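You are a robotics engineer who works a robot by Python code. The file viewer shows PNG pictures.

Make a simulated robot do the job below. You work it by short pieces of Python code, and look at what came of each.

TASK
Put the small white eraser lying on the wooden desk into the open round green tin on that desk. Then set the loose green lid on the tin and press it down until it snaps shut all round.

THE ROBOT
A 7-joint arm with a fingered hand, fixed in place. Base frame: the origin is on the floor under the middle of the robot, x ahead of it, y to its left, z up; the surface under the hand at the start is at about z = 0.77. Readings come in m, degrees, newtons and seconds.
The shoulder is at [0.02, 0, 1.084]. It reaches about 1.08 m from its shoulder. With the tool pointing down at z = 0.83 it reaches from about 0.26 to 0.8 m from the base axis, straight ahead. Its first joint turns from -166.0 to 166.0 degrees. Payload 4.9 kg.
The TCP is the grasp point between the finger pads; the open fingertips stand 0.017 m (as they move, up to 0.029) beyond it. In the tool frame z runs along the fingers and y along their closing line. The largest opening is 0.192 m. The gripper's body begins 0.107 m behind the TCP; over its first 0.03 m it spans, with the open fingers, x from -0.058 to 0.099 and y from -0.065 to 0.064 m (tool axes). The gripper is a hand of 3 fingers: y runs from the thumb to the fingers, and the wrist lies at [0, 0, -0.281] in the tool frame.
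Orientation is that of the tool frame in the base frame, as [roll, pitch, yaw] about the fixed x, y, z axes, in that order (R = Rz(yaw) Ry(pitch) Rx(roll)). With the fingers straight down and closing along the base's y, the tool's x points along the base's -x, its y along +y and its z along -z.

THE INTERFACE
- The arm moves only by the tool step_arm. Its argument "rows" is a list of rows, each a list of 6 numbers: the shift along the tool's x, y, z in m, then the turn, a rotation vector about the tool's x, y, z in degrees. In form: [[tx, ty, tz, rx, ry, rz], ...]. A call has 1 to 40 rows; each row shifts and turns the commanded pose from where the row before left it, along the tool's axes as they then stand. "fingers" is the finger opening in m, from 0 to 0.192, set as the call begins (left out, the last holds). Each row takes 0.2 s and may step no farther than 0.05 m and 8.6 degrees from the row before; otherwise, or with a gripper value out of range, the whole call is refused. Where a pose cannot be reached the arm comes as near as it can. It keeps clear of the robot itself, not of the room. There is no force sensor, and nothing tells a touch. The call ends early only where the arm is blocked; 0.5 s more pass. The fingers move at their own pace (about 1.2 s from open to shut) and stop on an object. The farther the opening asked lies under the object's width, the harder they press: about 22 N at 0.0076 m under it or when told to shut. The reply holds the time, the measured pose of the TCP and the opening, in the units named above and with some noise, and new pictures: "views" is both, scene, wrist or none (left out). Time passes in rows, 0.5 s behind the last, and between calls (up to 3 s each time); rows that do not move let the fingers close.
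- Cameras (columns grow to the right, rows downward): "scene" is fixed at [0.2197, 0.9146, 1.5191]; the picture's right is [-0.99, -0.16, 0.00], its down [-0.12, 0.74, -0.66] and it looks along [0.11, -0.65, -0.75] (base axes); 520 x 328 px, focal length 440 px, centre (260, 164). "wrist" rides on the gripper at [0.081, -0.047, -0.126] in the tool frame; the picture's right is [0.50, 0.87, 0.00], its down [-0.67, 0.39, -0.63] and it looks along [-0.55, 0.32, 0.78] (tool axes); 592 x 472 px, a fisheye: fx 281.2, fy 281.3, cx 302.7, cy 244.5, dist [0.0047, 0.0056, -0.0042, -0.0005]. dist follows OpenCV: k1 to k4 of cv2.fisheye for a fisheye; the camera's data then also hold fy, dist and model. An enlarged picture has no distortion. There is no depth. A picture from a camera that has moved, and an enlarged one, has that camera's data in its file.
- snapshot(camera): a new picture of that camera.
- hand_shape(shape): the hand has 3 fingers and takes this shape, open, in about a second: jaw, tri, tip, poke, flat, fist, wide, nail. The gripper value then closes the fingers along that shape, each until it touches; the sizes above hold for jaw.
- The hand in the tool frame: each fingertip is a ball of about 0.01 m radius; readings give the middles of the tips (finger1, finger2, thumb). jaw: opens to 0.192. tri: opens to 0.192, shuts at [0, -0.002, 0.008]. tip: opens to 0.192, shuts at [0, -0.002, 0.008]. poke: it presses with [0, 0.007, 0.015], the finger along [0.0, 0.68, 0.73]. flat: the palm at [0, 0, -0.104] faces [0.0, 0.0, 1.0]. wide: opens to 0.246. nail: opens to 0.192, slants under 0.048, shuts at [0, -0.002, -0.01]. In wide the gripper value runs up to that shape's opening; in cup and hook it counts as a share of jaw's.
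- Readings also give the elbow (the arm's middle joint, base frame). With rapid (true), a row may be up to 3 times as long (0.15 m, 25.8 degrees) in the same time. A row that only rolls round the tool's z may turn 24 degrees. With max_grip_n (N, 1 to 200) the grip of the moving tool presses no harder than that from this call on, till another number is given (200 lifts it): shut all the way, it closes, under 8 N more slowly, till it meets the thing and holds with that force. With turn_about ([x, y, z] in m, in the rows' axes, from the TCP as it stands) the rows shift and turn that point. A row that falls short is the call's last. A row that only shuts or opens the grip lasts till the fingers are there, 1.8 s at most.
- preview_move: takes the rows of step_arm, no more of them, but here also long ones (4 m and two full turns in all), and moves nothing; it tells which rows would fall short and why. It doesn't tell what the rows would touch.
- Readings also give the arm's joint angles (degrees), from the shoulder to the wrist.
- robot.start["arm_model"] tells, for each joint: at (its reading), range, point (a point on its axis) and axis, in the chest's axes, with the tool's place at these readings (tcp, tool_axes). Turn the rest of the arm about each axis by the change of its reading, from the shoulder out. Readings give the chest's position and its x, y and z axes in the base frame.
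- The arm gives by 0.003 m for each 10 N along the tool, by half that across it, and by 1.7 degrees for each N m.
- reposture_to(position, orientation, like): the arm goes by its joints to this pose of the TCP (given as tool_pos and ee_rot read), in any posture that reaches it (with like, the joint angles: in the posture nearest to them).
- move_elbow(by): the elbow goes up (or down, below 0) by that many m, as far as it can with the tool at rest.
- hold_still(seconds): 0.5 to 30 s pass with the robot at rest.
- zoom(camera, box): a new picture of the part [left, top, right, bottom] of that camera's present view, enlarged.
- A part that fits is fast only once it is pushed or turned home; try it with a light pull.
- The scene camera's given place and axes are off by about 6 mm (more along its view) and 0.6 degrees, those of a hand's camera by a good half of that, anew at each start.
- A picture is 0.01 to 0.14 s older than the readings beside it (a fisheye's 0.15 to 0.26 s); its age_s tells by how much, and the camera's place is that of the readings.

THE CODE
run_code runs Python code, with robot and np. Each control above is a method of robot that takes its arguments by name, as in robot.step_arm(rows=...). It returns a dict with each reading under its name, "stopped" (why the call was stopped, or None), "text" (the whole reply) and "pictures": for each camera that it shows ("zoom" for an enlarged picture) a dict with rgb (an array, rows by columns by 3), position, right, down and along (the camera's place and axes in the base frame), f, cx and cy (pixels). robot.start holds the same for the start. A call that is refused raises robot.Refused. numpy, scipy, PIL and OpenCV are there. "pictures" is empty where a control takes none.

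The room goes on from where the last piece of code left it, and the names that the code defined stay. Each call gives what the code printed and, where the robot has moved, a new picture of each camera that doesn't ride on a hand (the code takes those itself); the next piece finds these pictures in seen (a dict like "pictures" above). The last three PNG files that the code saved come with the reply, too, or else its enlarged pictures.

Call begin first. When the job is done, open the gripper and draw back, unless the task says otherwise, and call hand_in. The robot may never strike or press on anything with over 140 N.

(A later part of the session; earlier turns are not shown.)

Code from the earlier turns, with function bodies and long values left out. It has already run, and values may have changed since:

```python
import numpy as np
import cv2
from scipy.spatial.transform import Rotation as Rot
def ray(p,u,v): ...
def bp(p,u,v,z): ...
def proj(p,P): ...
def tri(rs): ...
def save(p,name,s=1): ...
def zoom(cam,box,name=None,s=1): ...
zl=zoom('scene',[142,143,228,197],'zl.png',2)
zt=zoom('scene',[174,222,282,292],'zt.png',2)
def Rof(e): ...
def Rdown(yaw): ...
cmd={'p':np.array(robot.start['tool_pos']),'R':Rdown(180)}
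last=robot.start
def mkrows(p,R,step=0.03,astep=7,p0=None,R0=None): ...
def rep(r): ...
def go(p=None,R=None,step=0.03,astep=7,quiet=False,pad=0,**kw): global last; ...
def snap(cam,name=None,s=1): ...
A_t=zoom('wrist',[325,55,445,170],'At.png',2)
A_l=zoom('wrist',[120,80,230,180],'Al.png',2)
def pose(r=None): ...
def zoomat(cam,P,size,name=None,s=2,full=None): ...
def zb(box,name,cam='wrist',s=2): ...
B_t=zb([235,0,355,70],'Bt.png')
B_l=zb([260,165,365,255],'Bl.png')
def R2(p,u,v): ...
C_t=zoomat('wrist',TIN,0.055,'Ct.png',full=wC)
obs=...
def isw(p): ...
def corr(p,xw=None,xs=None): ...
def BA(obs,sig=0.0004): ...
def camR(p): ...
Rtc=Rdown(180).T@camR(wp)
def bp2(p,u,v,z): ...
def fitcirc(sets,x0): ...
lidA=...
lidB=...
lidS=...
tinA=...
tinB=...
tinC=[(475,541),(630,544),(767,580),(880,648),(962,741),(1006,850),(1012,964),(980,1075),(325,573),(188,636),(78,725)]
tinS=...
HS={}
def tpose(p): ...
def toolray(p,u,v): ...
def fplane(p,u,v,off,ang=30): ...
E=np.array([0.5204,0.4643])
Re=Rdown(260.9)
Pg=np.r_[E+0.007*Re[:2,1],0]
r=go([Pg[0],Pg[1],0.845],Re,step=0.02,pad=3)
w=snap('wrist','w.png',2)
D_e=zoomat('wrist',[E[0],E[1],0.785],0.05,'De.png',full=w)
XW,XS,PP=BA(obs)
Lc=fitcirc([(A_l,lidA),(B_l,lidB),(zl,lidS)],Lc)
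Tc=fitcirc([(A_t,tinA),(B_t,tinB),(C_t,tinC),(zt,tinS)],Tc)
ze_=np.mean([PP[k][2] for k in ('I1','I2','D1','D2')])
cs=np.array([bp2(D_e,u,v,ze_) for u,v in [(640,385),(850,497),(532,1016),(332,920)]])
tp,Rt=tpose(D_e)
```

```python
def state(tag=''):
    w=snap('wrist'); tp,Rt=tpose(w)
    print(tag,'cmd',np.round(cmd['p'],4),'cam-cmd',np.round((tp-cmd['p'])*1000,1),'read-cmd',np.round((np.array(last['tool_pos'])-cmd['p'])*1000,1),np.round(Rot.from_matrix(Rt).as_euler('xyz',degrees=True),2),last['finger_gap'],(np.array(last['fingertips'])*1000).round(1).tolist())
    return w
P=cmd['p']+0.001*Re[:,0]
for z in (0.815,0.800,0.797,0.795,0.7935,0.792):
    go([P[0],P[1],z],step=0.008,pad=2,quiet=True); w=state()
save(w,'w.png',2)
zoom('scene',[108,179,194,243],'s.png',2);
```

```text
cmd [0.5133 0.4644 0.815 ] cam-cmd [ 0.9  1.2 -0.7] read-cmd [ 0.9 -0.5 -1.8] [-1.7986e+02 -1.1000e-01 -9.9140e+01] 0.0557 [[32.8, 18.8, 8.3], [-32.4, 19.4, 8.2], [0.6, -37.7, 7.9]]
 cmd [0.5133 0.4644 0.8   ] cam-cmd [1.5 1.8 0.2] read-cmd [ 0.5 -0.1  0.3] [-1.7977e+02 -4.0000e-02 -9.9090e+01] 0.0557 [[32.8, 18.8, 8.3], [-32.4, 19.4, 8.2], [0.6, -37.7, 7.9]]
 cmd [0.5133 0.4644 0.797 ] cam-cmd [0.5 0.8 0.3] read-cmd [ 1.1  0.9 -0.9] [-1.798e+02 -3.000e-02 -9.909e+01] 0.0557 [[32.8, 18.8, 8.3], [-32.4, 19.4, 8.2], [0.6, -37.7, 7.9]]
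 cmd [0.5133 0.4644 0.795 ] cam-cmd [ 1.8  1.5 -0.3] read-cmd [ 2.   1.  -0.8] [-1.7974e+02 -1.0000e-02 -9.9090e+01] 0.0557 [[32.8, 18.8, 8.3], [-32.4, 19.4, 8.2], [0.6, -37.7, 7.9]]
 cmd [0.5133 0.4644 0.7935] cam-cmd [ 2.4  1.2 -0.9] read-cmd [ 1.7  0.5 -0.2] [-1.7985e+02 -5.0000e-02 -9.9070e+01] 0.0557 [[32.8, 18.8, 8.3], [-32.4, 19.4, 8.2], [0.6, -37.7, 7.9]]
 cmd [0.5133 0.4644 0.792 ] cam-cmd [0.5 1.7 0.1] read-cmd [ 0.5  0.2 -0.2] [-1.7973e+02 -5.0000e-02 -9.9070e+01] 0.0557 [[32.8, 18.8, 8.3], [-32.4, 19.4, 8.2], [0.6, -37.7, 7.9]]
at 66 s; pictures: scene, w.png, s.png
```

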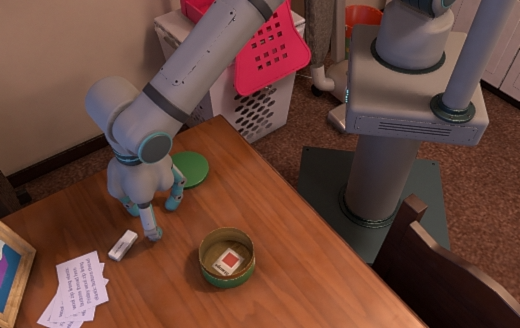

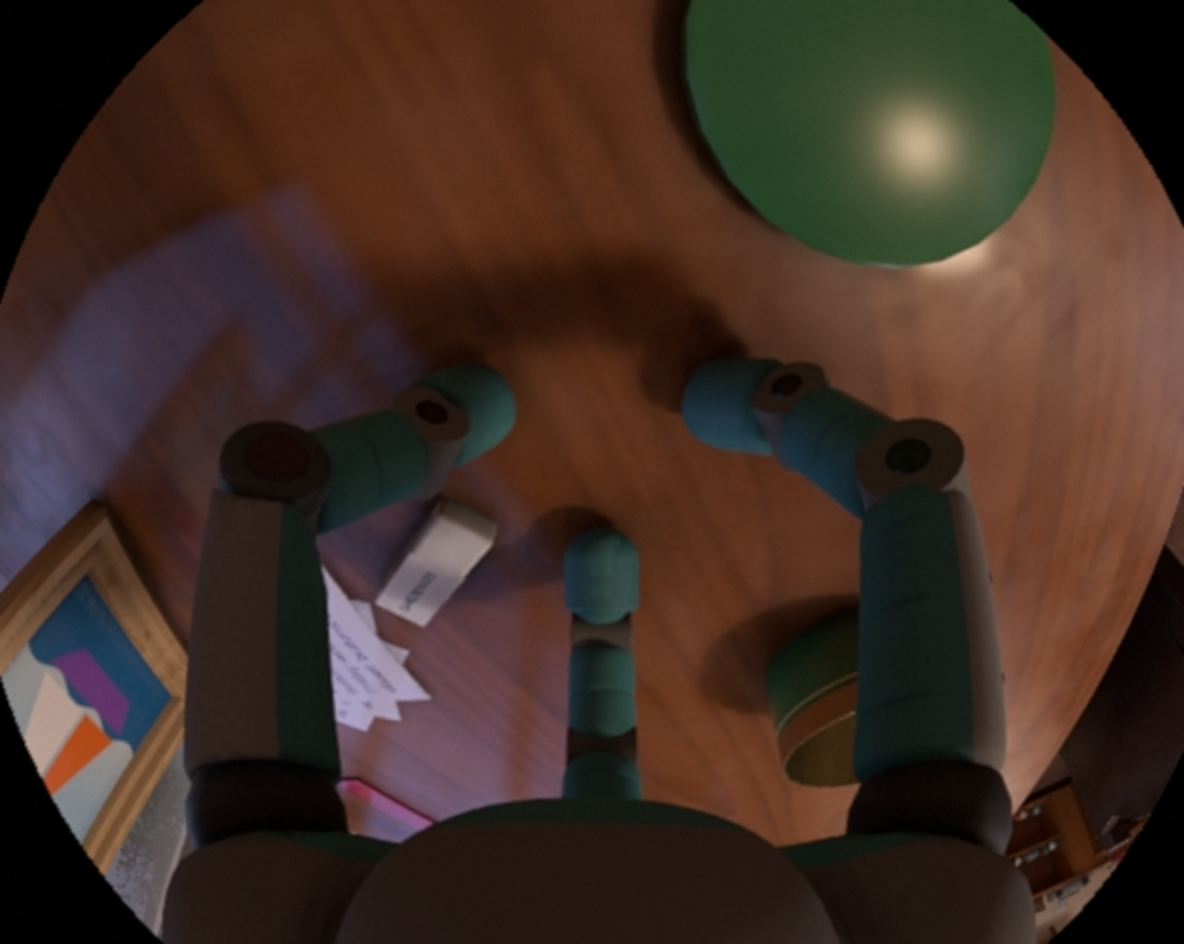

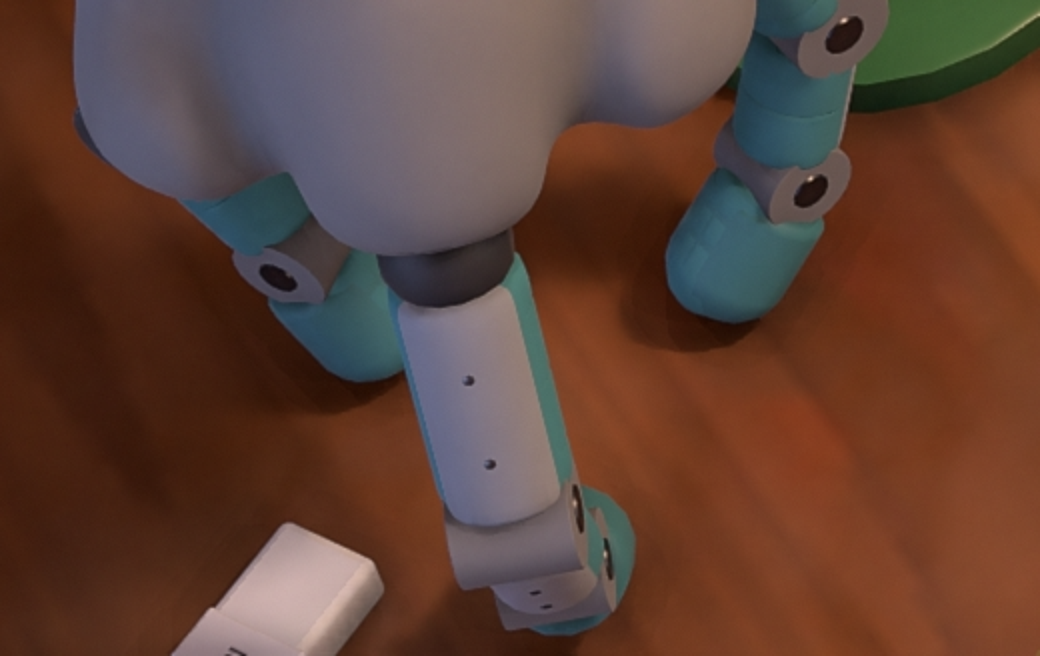

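```python
go([P[0],P[1],0.87],step=0.02,pad=3)
Sn=snap('scene')
E2=bp(corr(Sn),123,246,0.781); print(E2)
w=snap('wrist','w.png',2)
E_e=zoomat('wrist',E2,0.05,'Ee.png',full=w)
S_e=zoomat('scene',E2,0.06,'Se.png',full=Sn)
```

```text
t 67.3 pos [0.515, 0.4668, 0.8672] rot [-180.0, -0.1, -99.1] gap 0.0557 err mm [ 1.7  2.4 -2.8] stopped None
[0.5523611  0.54062085 0.781     ]
at 67 s; pictures: scene, w.png, Ee.png, Se.png
```

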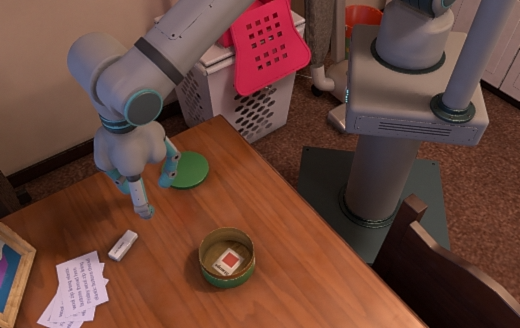

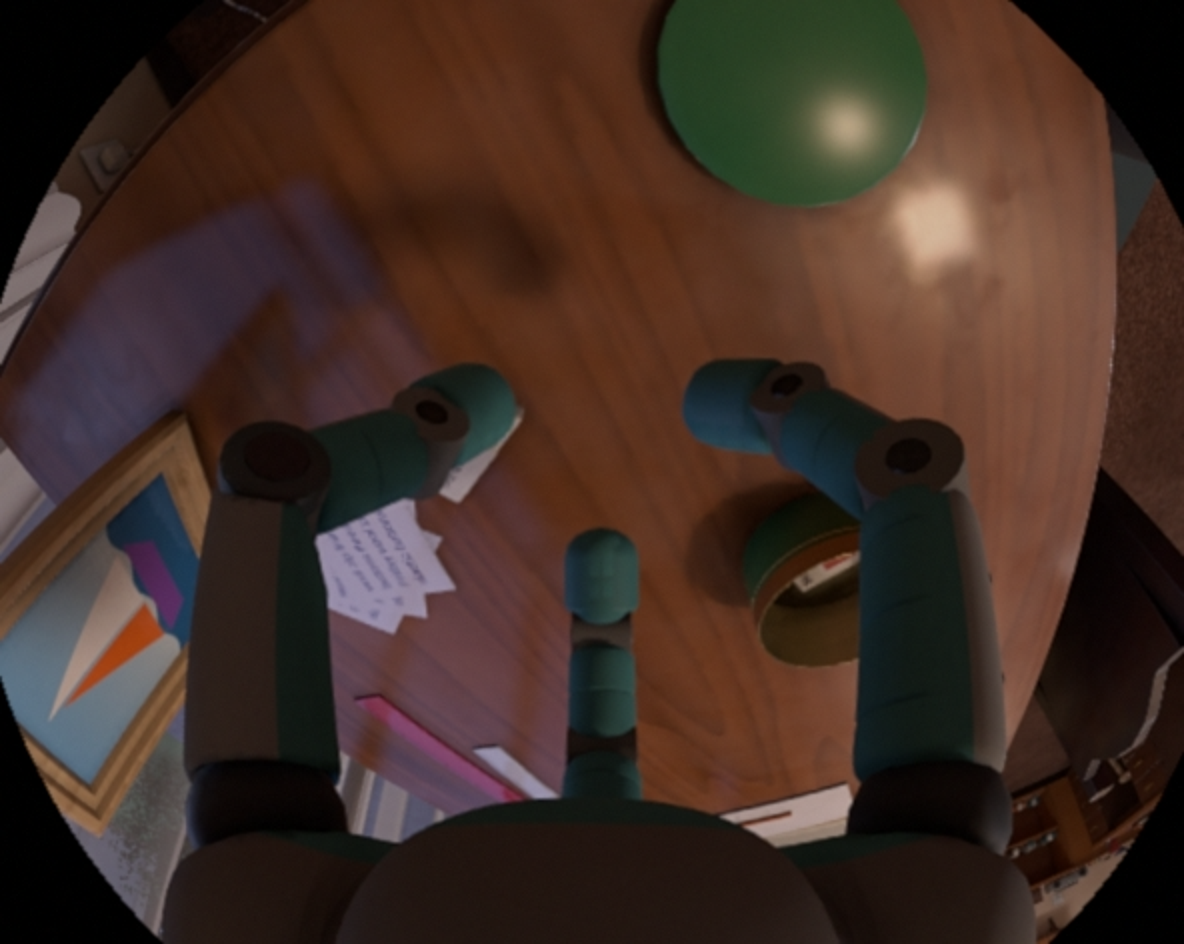

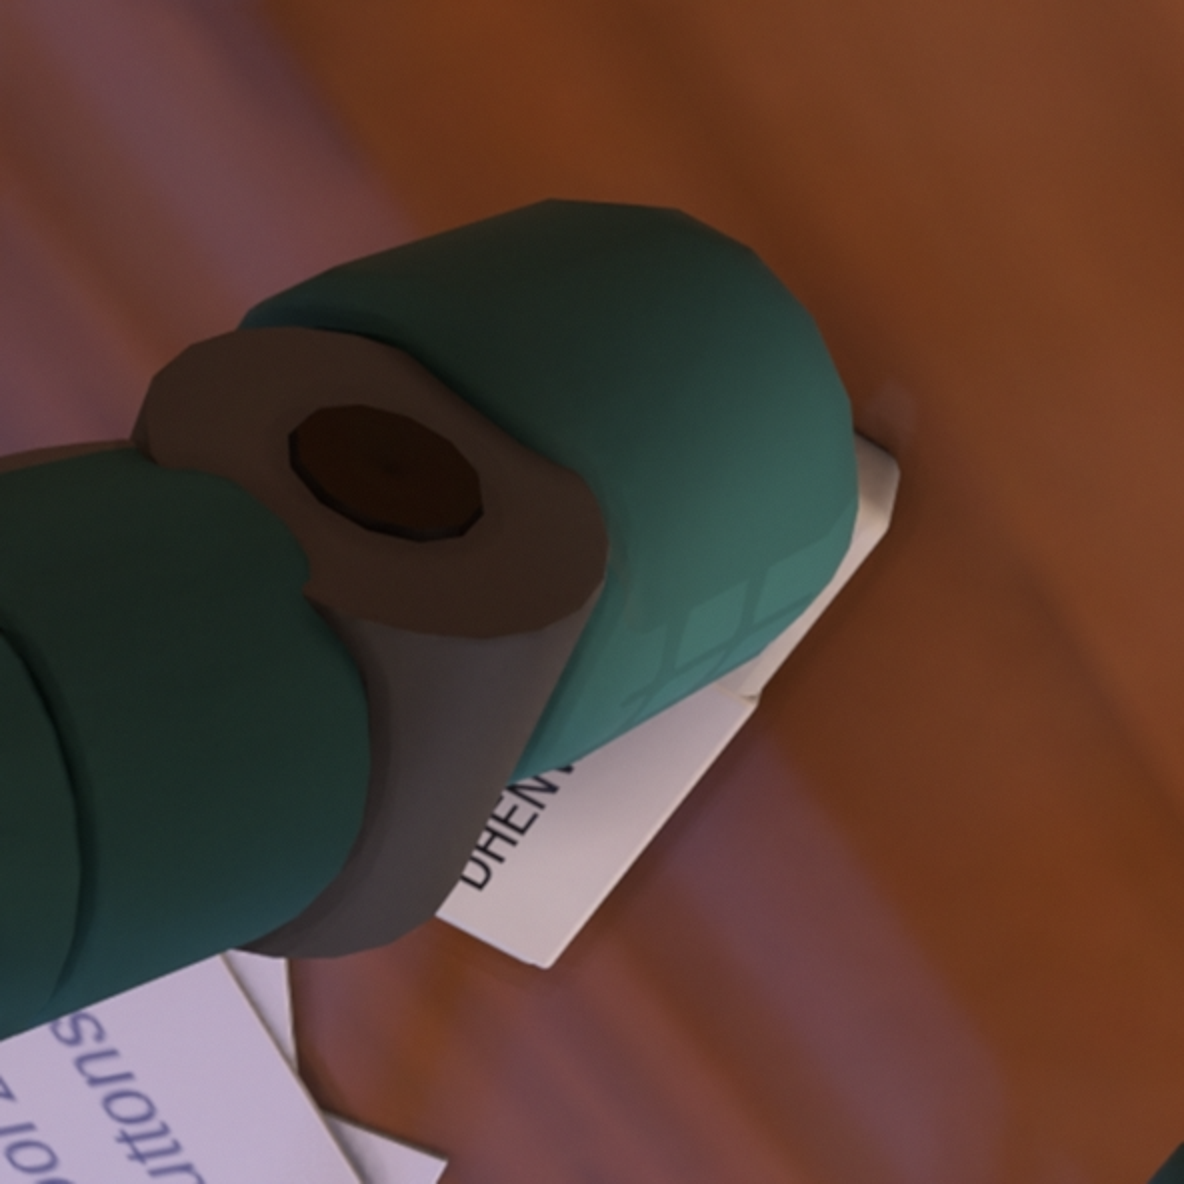

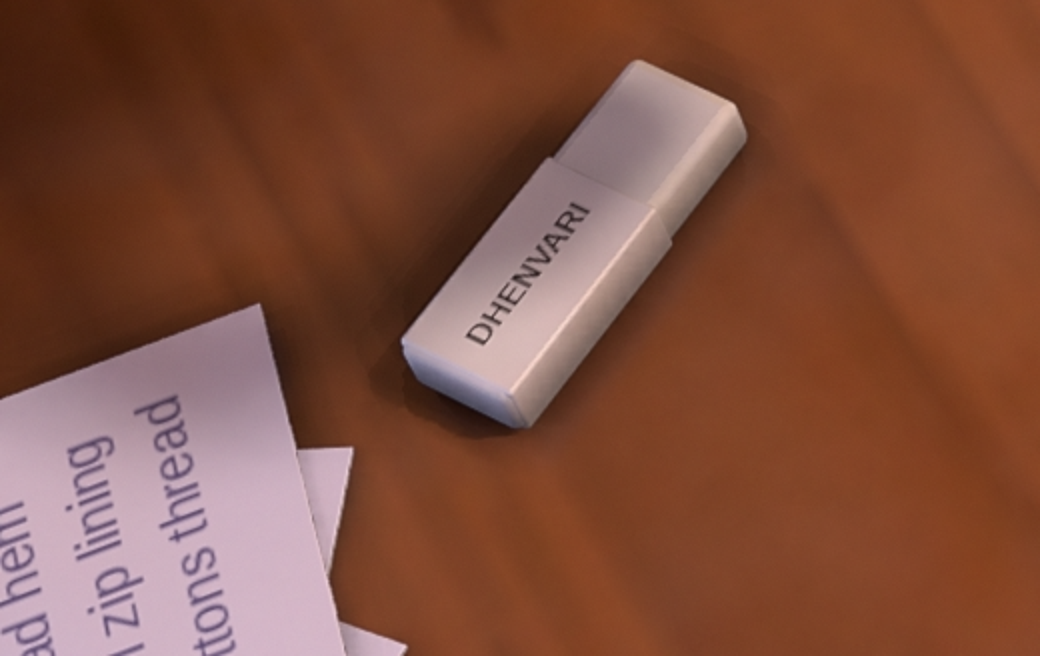

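```python
cs=np.array([bp2(S_e,u,v,0.7836) for u,v in [(634,60),(733,103),(510,392),(402,342)]]); print(cs,cs.mean(0))
d=(cs[2]+cs[3]-cs[0]-cs[1]); ang=np.degrees(np.arctan2(d[1],d[0])); print(ang)
E=cs.mean(0)[:2]; Re=Rdown(180+ang)
Pg=E+0.007*Re[:2,1]
go([Pg[0],Pg[1],0.86],Re,step=0.02,quiet=True)
go([Pg[0],Pg[1],0.825],Re,step=0.015,pad=3)
w=state(); save(w,'w.png',2)
F_e=zoomat('wrist',[E[0],E[1],0.7836],0.05,'Fe.png',full=w)
```

```text
[[0.55448599 0.50632122 0.7836    ]
 [0.53529773 0.51155986 0.7836    ]
 [0.55184953 0.56834602 0.7836    ]
 [0.5722709  0.56271387 0.7836    ]] [0.55347604 0.53723524 0.7836    ]
73.12300883378892
t 70.1 pos [0.5482, 0.5402, 0.8251] rot [179.8, -0.1, -107.0] gap 0.0557 err mm [1.4 0.9 0.1] stopped None
 cmd [0.5468 0.5393 0.825 ] cam-cmd [ 1.8  2.1 -0.6] read-cmd [1.4 0.9 0.1] [ 1.7990e+02 -1.0000e-01 -1.0688e+02] 0.0557 [[32.8, 18.8, 8.3], [-32.4, 19.4, 8.2], [0.6, -37.7, 7.9]]
at 70 s; pictures: scene, w.png, Fe.png
```

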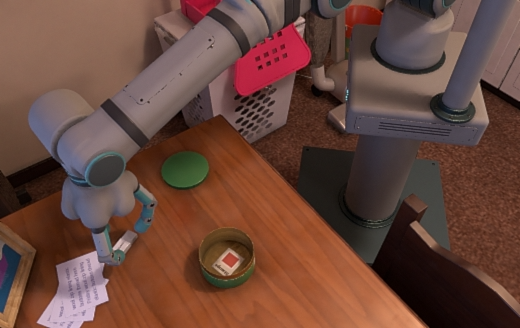

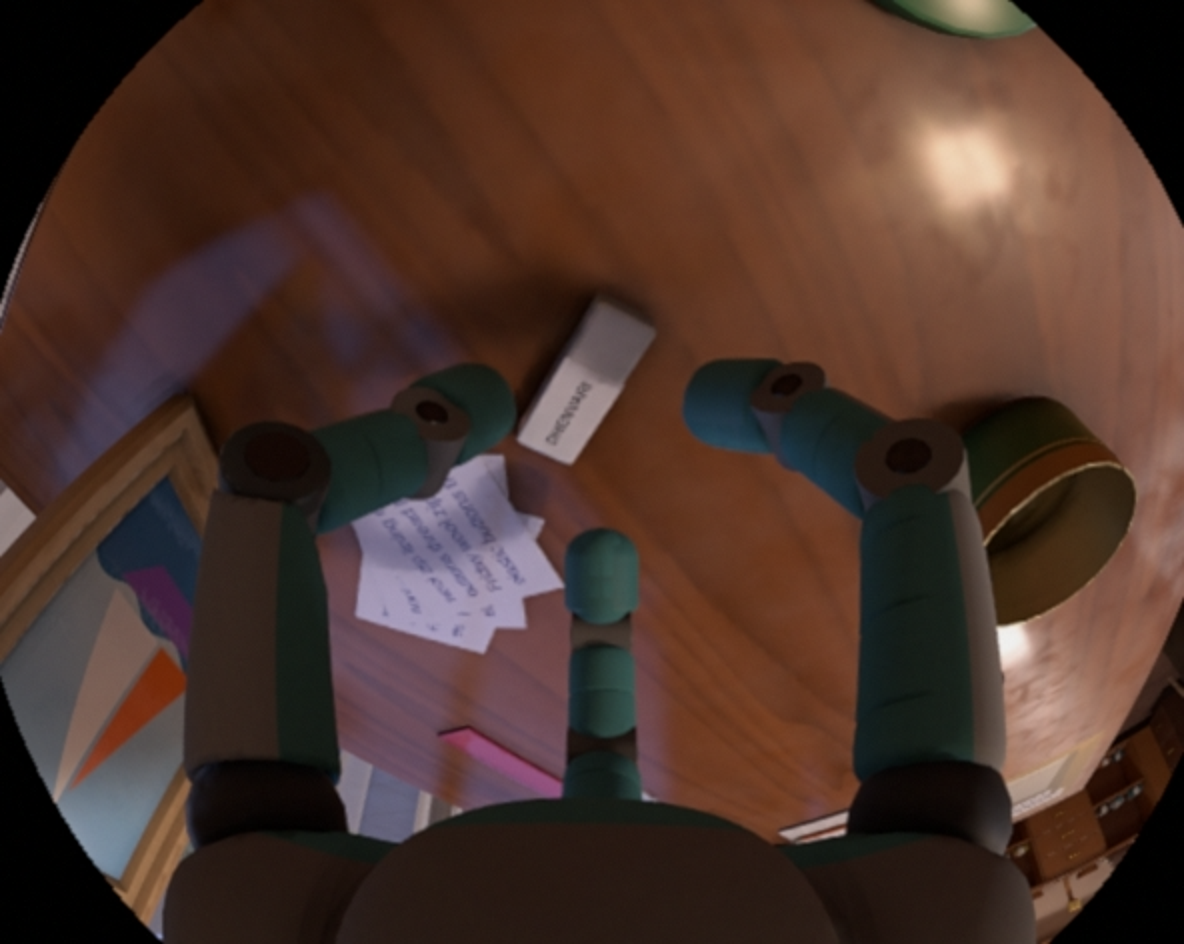

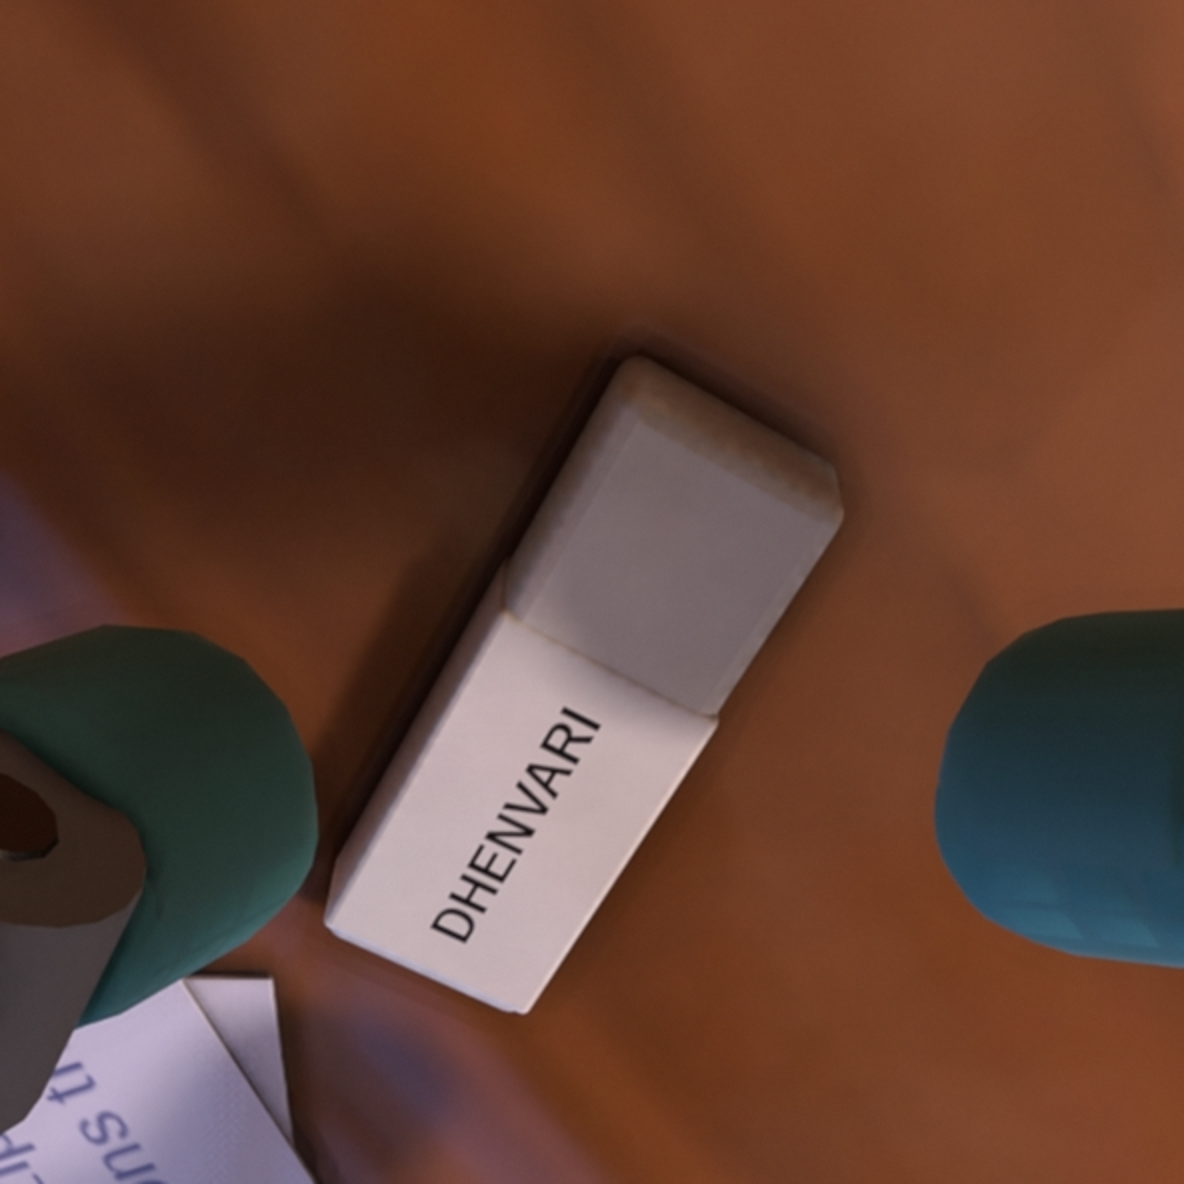

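```python
cs=np.array([bp2(F_e,u,v,0.7836) for u,v in [(632,405),(840,517),(526,1013),(327,924)]])
tp,Rt=tpose(F_e); ct=(cs-tp)@Rt; print(ct,ct.mean(0))
dl=ct.mean(0)-[0,-0.007,0]; dl[2]=0
P=cmd['p']+Re@dl; print(P)
for z in (0.808,0.797,0.793,0.7915,0.790,0.789):
    go([P[0],P[1],z],step=0.008,pad=2,quiet=True); w=state()
save(w,'w.png',2)
zoomat('scene',[E[0],E[1],0.785],0.06,'s.png');
```

```text
[[ 0.03096847 -0.01761367  0.04085967]
 [ 0.03143665  0.00226111  0.04089485]
 [-0.02729064  0.00338258  0.04079304]
 [-0.02742044 -0.0182235   0.04075547]] [ 0.00192351 -0.00754837  0.04082576]
[0.54674385 0.5372676  0.825     ]
 cmd [0.5467 0.5373 0.808 ] cam-cmd [ 1.5 -0.1 -0.8] read-cmd [ 0.7  0.3 -0.1] [ 1.7986e+02 -1.7000e-01 -1.0701e+02] 0.0557 [[32.8, 18.8, 8.3], [-32.4, 19.4, 8.2], [0.6, -37.7, 7.9]]
 cmd [0.5467 0.5373 0.797 ] cam-cmd [0.9 0.7 0.9] read-cmd [1.2 0.9 1.3] [ 1.7981e+02 -1.0000e-01 -1.0700e+02] 0.0557 [[32.8, 18.8, 8.3], [-32.4, 19.4, 8.2], [0.6, -37.7, 7.9]]
 cmd [0.5467 0.5373 0.793 ] cam-cmd [2.9 1.8 0.4] read-cmd [ 1.9  1.5 -0.7] [ 1.7979e+02 -1.4000e-01 -1.0698e+02] 0.0557 [[32.8, 18.8, 8.3], [-32.4, 19.4, 8.2], [0.6, -37.7, 7.9]]
 cmd [0.5467 0.5373 0.7915] cam-cmd [ 1.5  1.9 -0.4] read-cmd [ 0.6  0.3 -0.3] [ 1.7995e+02 -1.5000e-01 -1.0702e+02] 0.0557 [[32.8, 18.8, 8.3], [-32.4, 19.4, 8.2], [0.6, -37.7, 7.9]]
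 cmd [0.5467 0.5373 0.79  ] cam-cmd [ 1.8  2.3 -0.3] read-cmd [ 1.6  0.5 -1.1] [ 1.7979e+02 -1.3000e-01 -1.0701e+02] 0.0557 [[32.8, 18.8, 8.3], [-32.4, 19.4, 8.2], [0.6, -37.7, 7.9]]
 cmd [0.5467 0.5373 0.789 ] cam-cmd [1.9 2.4 0.5] read-cmd [ 1.7  0.7 -0.2] [ 1.7982e+02 -1.4000e-01 -1.0702e+02] 0.0559 [[32.8, 18.8, 8.3], [-32.4, 19.4, 8.2], [0.6, -37.7, 7.9]]
at 75 s; pictures: scene, w.png, s.png
```

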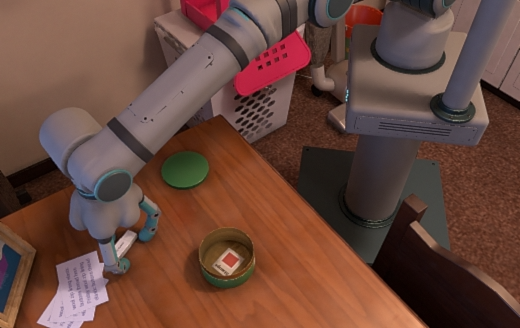

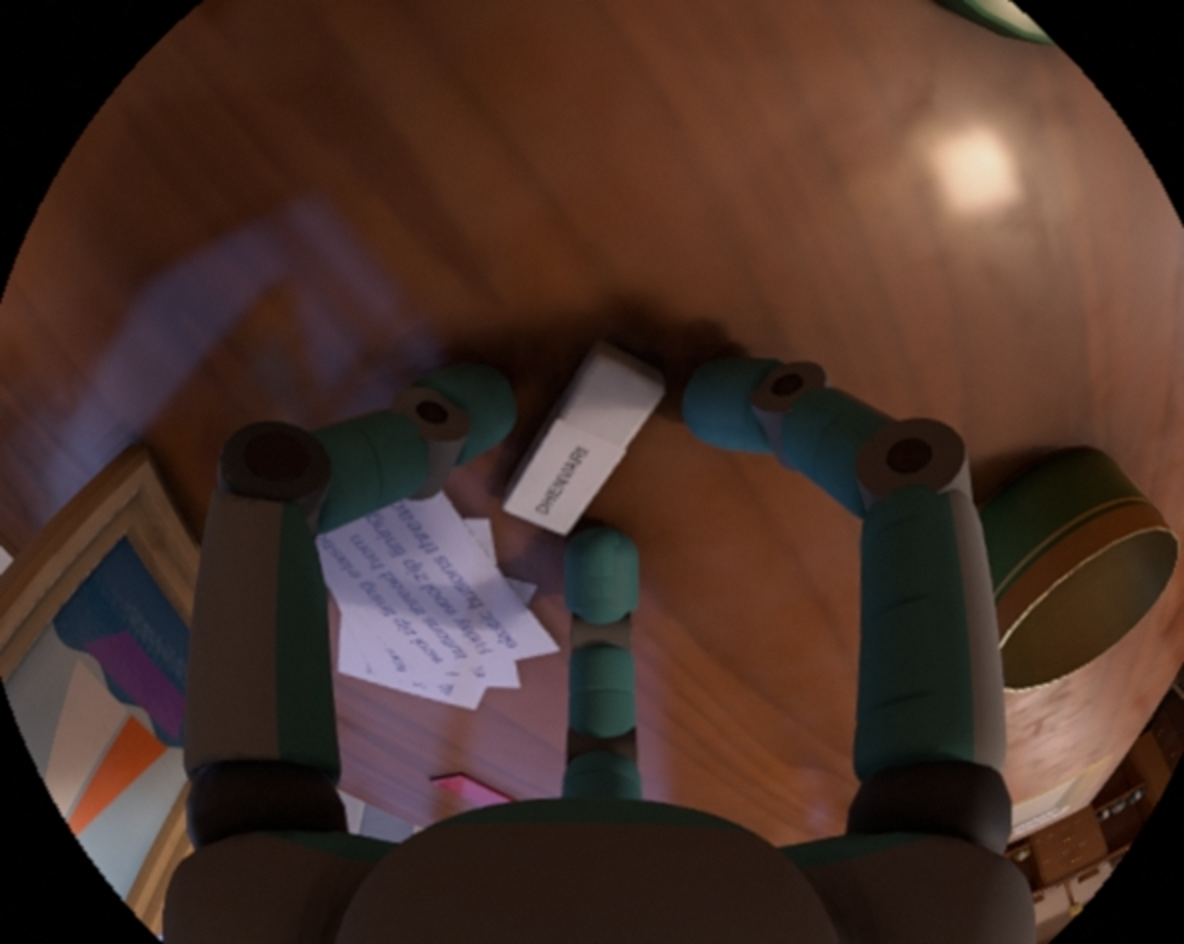

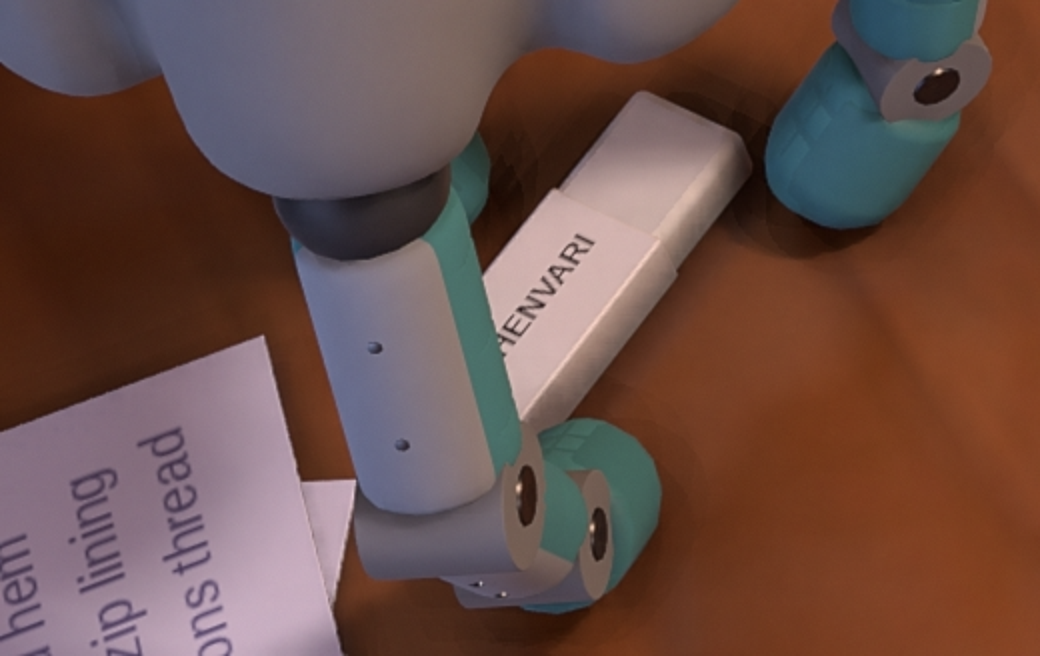

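```python
def gray(p): return cv2.cvtColor(p['rgb'],cv2.COLOR_RGB2GRAY).astype(np.float32)
def shift(a,b,box):
    x0,y0,x1,y1=box
    M=np.eye(2,3,dtype=np.float32); M[0,2]=x0; M[1,2]=y0
    try:
        cc,M=cv2.findTransformECC(gray(a)[y0:y1,x0:x1],gray(b),M,cv2.MOTION_TRANSLATION,(3,100,1e-5),None,3)
        return np.round([M[0,2]-x0,M[1,2]-y0],2)
    except Exception as e: return None
box=[240,160,400,320]
z0=zoom('wrist',box); save(z0,'z0.png',2)
for z in (0.788,0.787):
    go([P[0],P[1],z],step=0.008,pad=2,quiet=True); w=state()
    z1=zoom('wrist',box); print(shift(z0,z1,(70,220,200,370)),shift(z0,z1,(350,60,480,260)),shift(z0,z1,(140,370,300,560)))
```

```text
cmd [0.5467 0.5373 0.788 ] cam-cmd [2.2 2.2 1.5] read-cmd [1.9 0.5 0.7] [ 1.7981e+02 -7.0000e-02 -1.0700e+02] 0.0559 [[32.8, 18.8, 8.3], [-32.4, 19.4, 8.2], [0.5, -36.6, 7.8]]
[0.79 1.02] [0.76 0.94] [0.64 0.76]
 cmd [0.5467 0.5373 0.787 ] cam-cmd [2.1 2.1 2.4] read-cmd [1.9 0.4 1.7] [ 1.7975e+02 -8.0000e-02 -1.0702e+02] 0.0572 [[32.8, 18.8, 8.3], [-32.4, 19.4, 8.2], [-0.1, -38.1, 7.1]]
[0.56 1.78] [0.56 1.5 ] [0.44 1.3 ]
at 77 s; pictures: scene, z0.png
```

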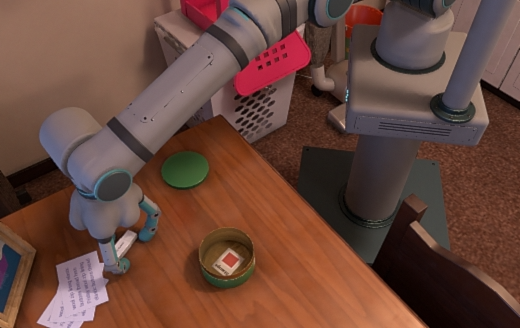

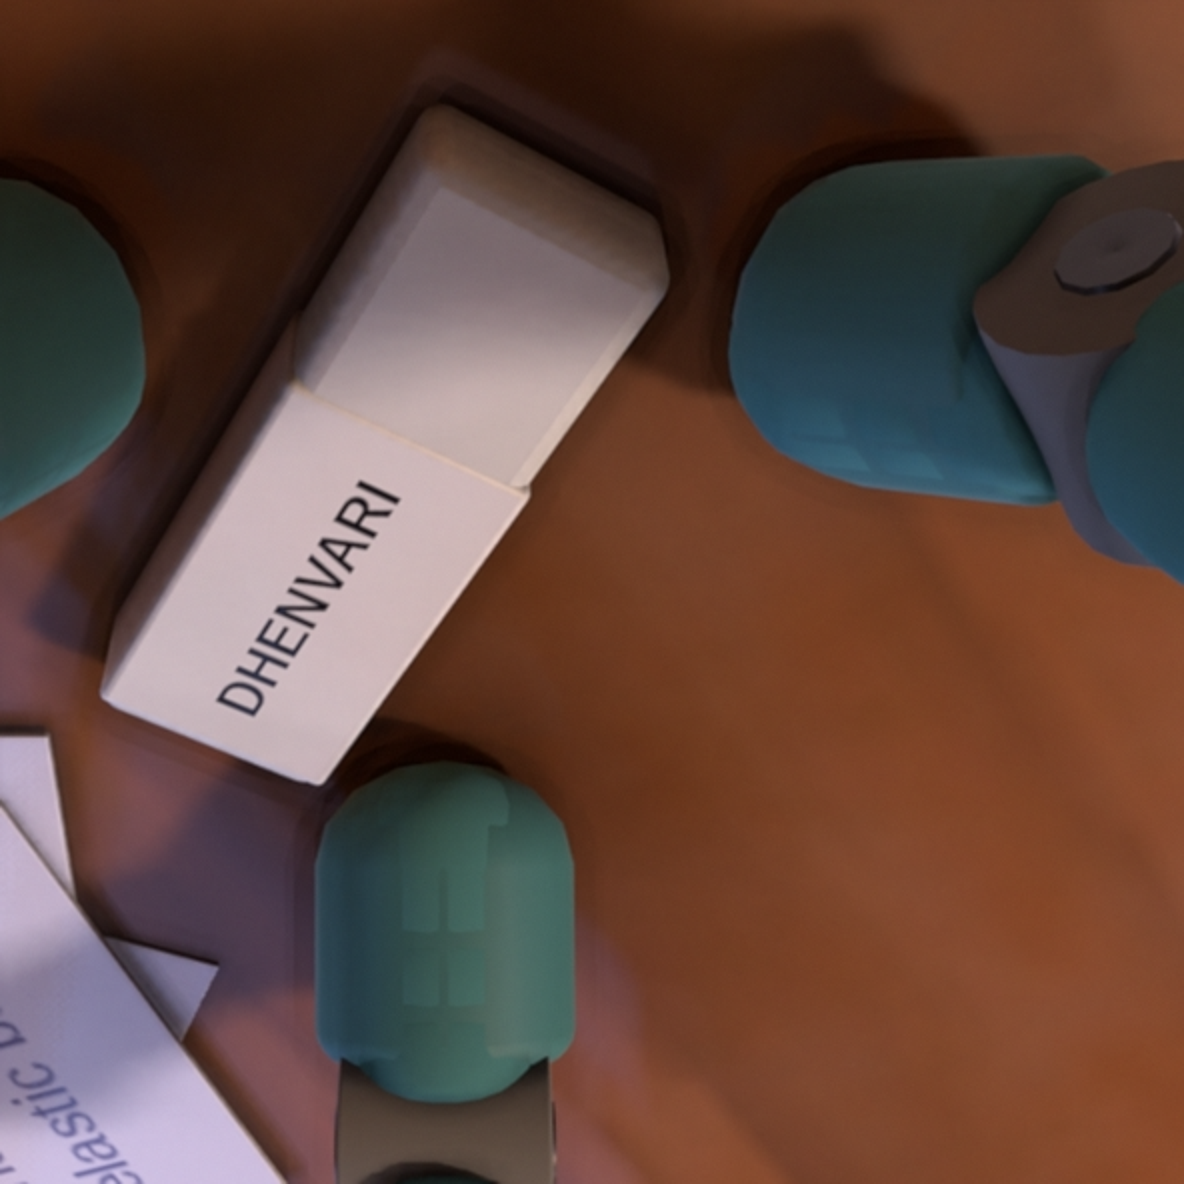

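```python
go([P[0],P[1],0.7898],pad=1,quiet=True)
go(fingers=0.042,max_grip_n=7,pad=2,quiet=True); state()
r=go(fingers=0.0,max_grip_n=7,pad=6,quiet=True); w=state()
zoom('wrist',[220,150,380,310],'z0.png',2);
```

```text
cmd [0.5467 0.5373 0.7898] cam-cmd [ 2.5  1.3 -0.9] read-cmd [ 1.3  0.  -0.9] [ 1.7983e+02 -1.4000e-01 -1.0698e+02] 0.0391 [[22.3, 12.8, 6.0], [-20.9, 12.6, 5.7], [-0.3, -26.7, 7.8]]
 cmd [0.5467 0.5373 0.7898] cam-cmd [ 2.4  1.3 -1.1] read-cmd [ 1.2  0.  -1.1] [ 1.7983e+02 -1.5000e-01 -1.0697e+02] 0.0332 [[15.9, 11.6, 4.9], [-16.2, 11.0, 4.7], [0.0, -25.5, 6.6]]
at 81 s; pictures: scene, z0.png
```

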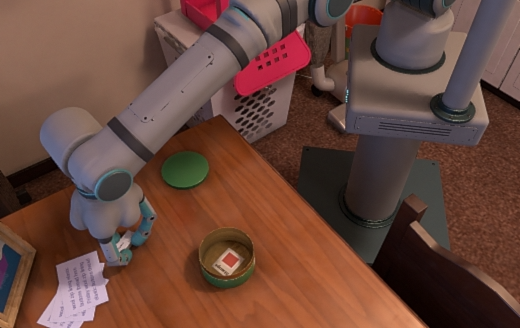

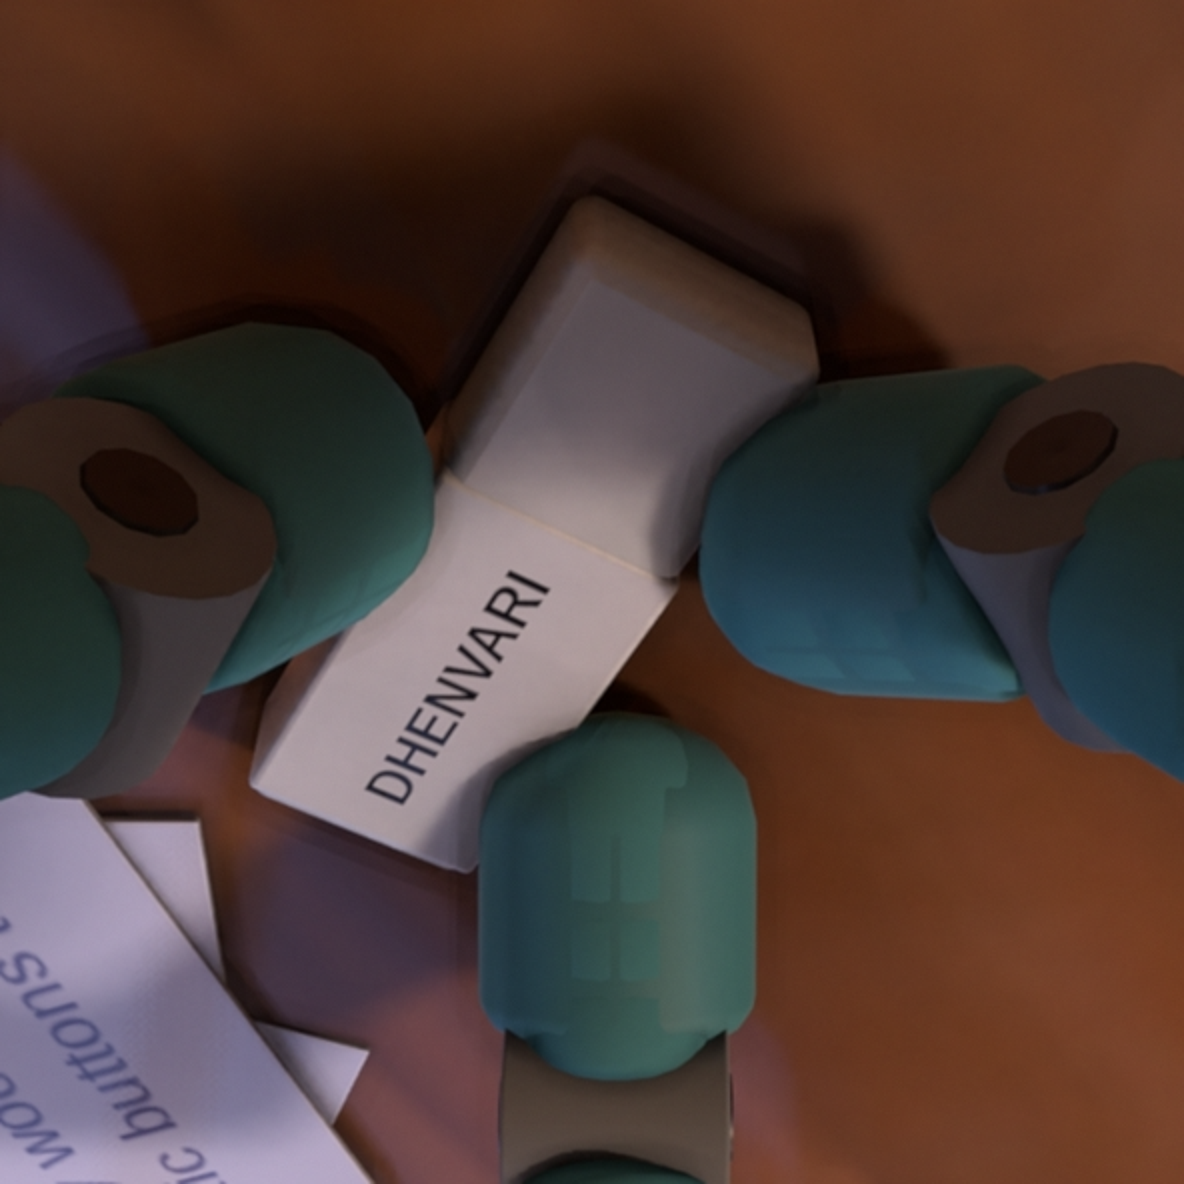

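```python
go([P[0],P[1],0.802],step=0.004,pad=2,quiet=True); w=state()
zoom('wrist',[220,150,380,310],'z0.png',2)
zoomat('scene',[E[0],E[1],0.785],0.06,'s.png');
```

```text
cmd [0.5467 0.5373 0.802 ] cam-cmd [ 1.   1.  -0.9] read-cmd [ 1.2 -0.6 -0.9] [ 1.7981e+02 -1.5000e-01 -1.0700e+02] 0.0324 [[15.0, 11.0, 4.5], [-16.2, 11.0, 4.7], [0.1, -24.1, 5.8]]
at 82 s; pictures: scene, z0.png, s.png
```

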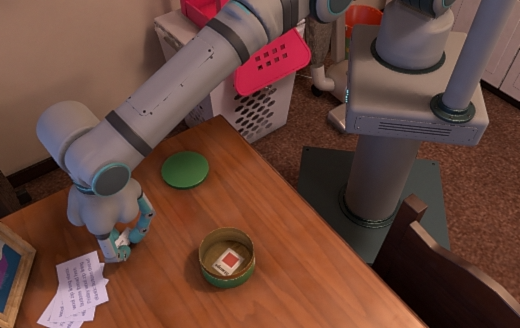

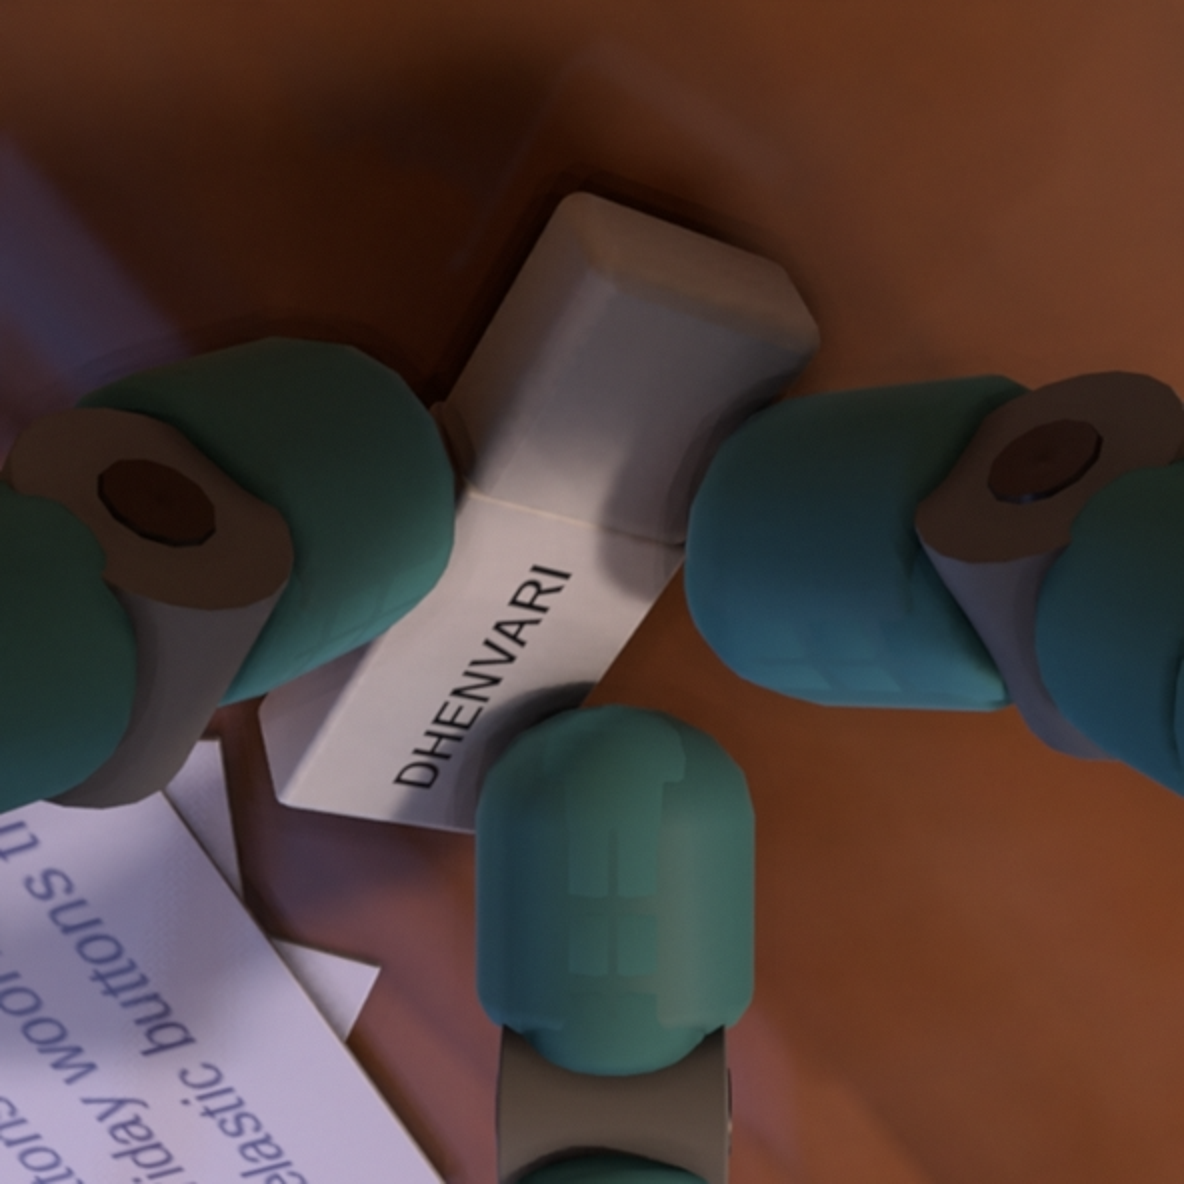

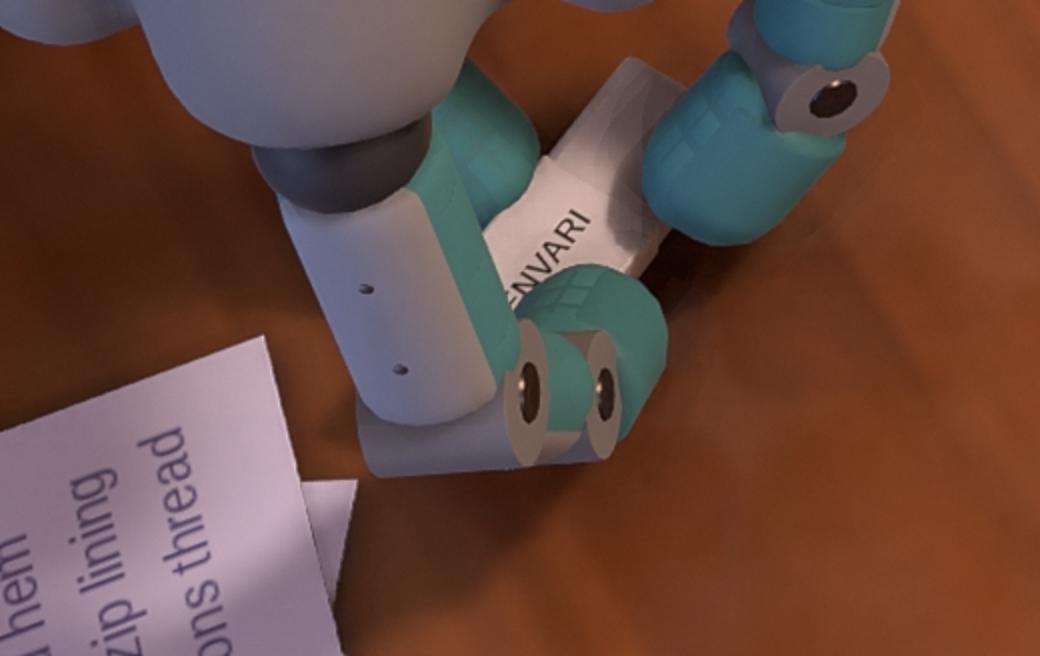

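```python
go([P[0],P[1],0.7905],step=0.003,pad=2,quiet=True); w=state()
go(fingers=0.048,pad=5,quiet=True); w=state()
zoom('wrist',[220,150,380,310],'z0.png',2)
zoomat('scene',[E[0],E[1],0.785],0.06,'s.png');
```

```text
cmd [0.5467 0.5373 0.7905] cam-cmd [2.1 0.3 3.2] read-cmd [1.1 0.7 2.2] [ 179.83   -0.   -106.97] 0.032 [[14.0, 10.8, 4.0], [-14.9, 10.8, 4.5], [0.1, -24.1, 5.8]]
 cmd [0.5467 0.5373 0.7905] cam-cmd [ 1.8 -0.7 -0.1] read-cmd [ 0.4 -1.5 -0.2] [ 1.7972e+02 -1.5000e-01 -1.0702e+02] 0.0484 [[28.9, 17.6, 7.4], [-29.8, 16.6, 8.2], [0.5, -33.5, 8.4]]
at 85 s; pictures: scene, z0.png, s.png
```

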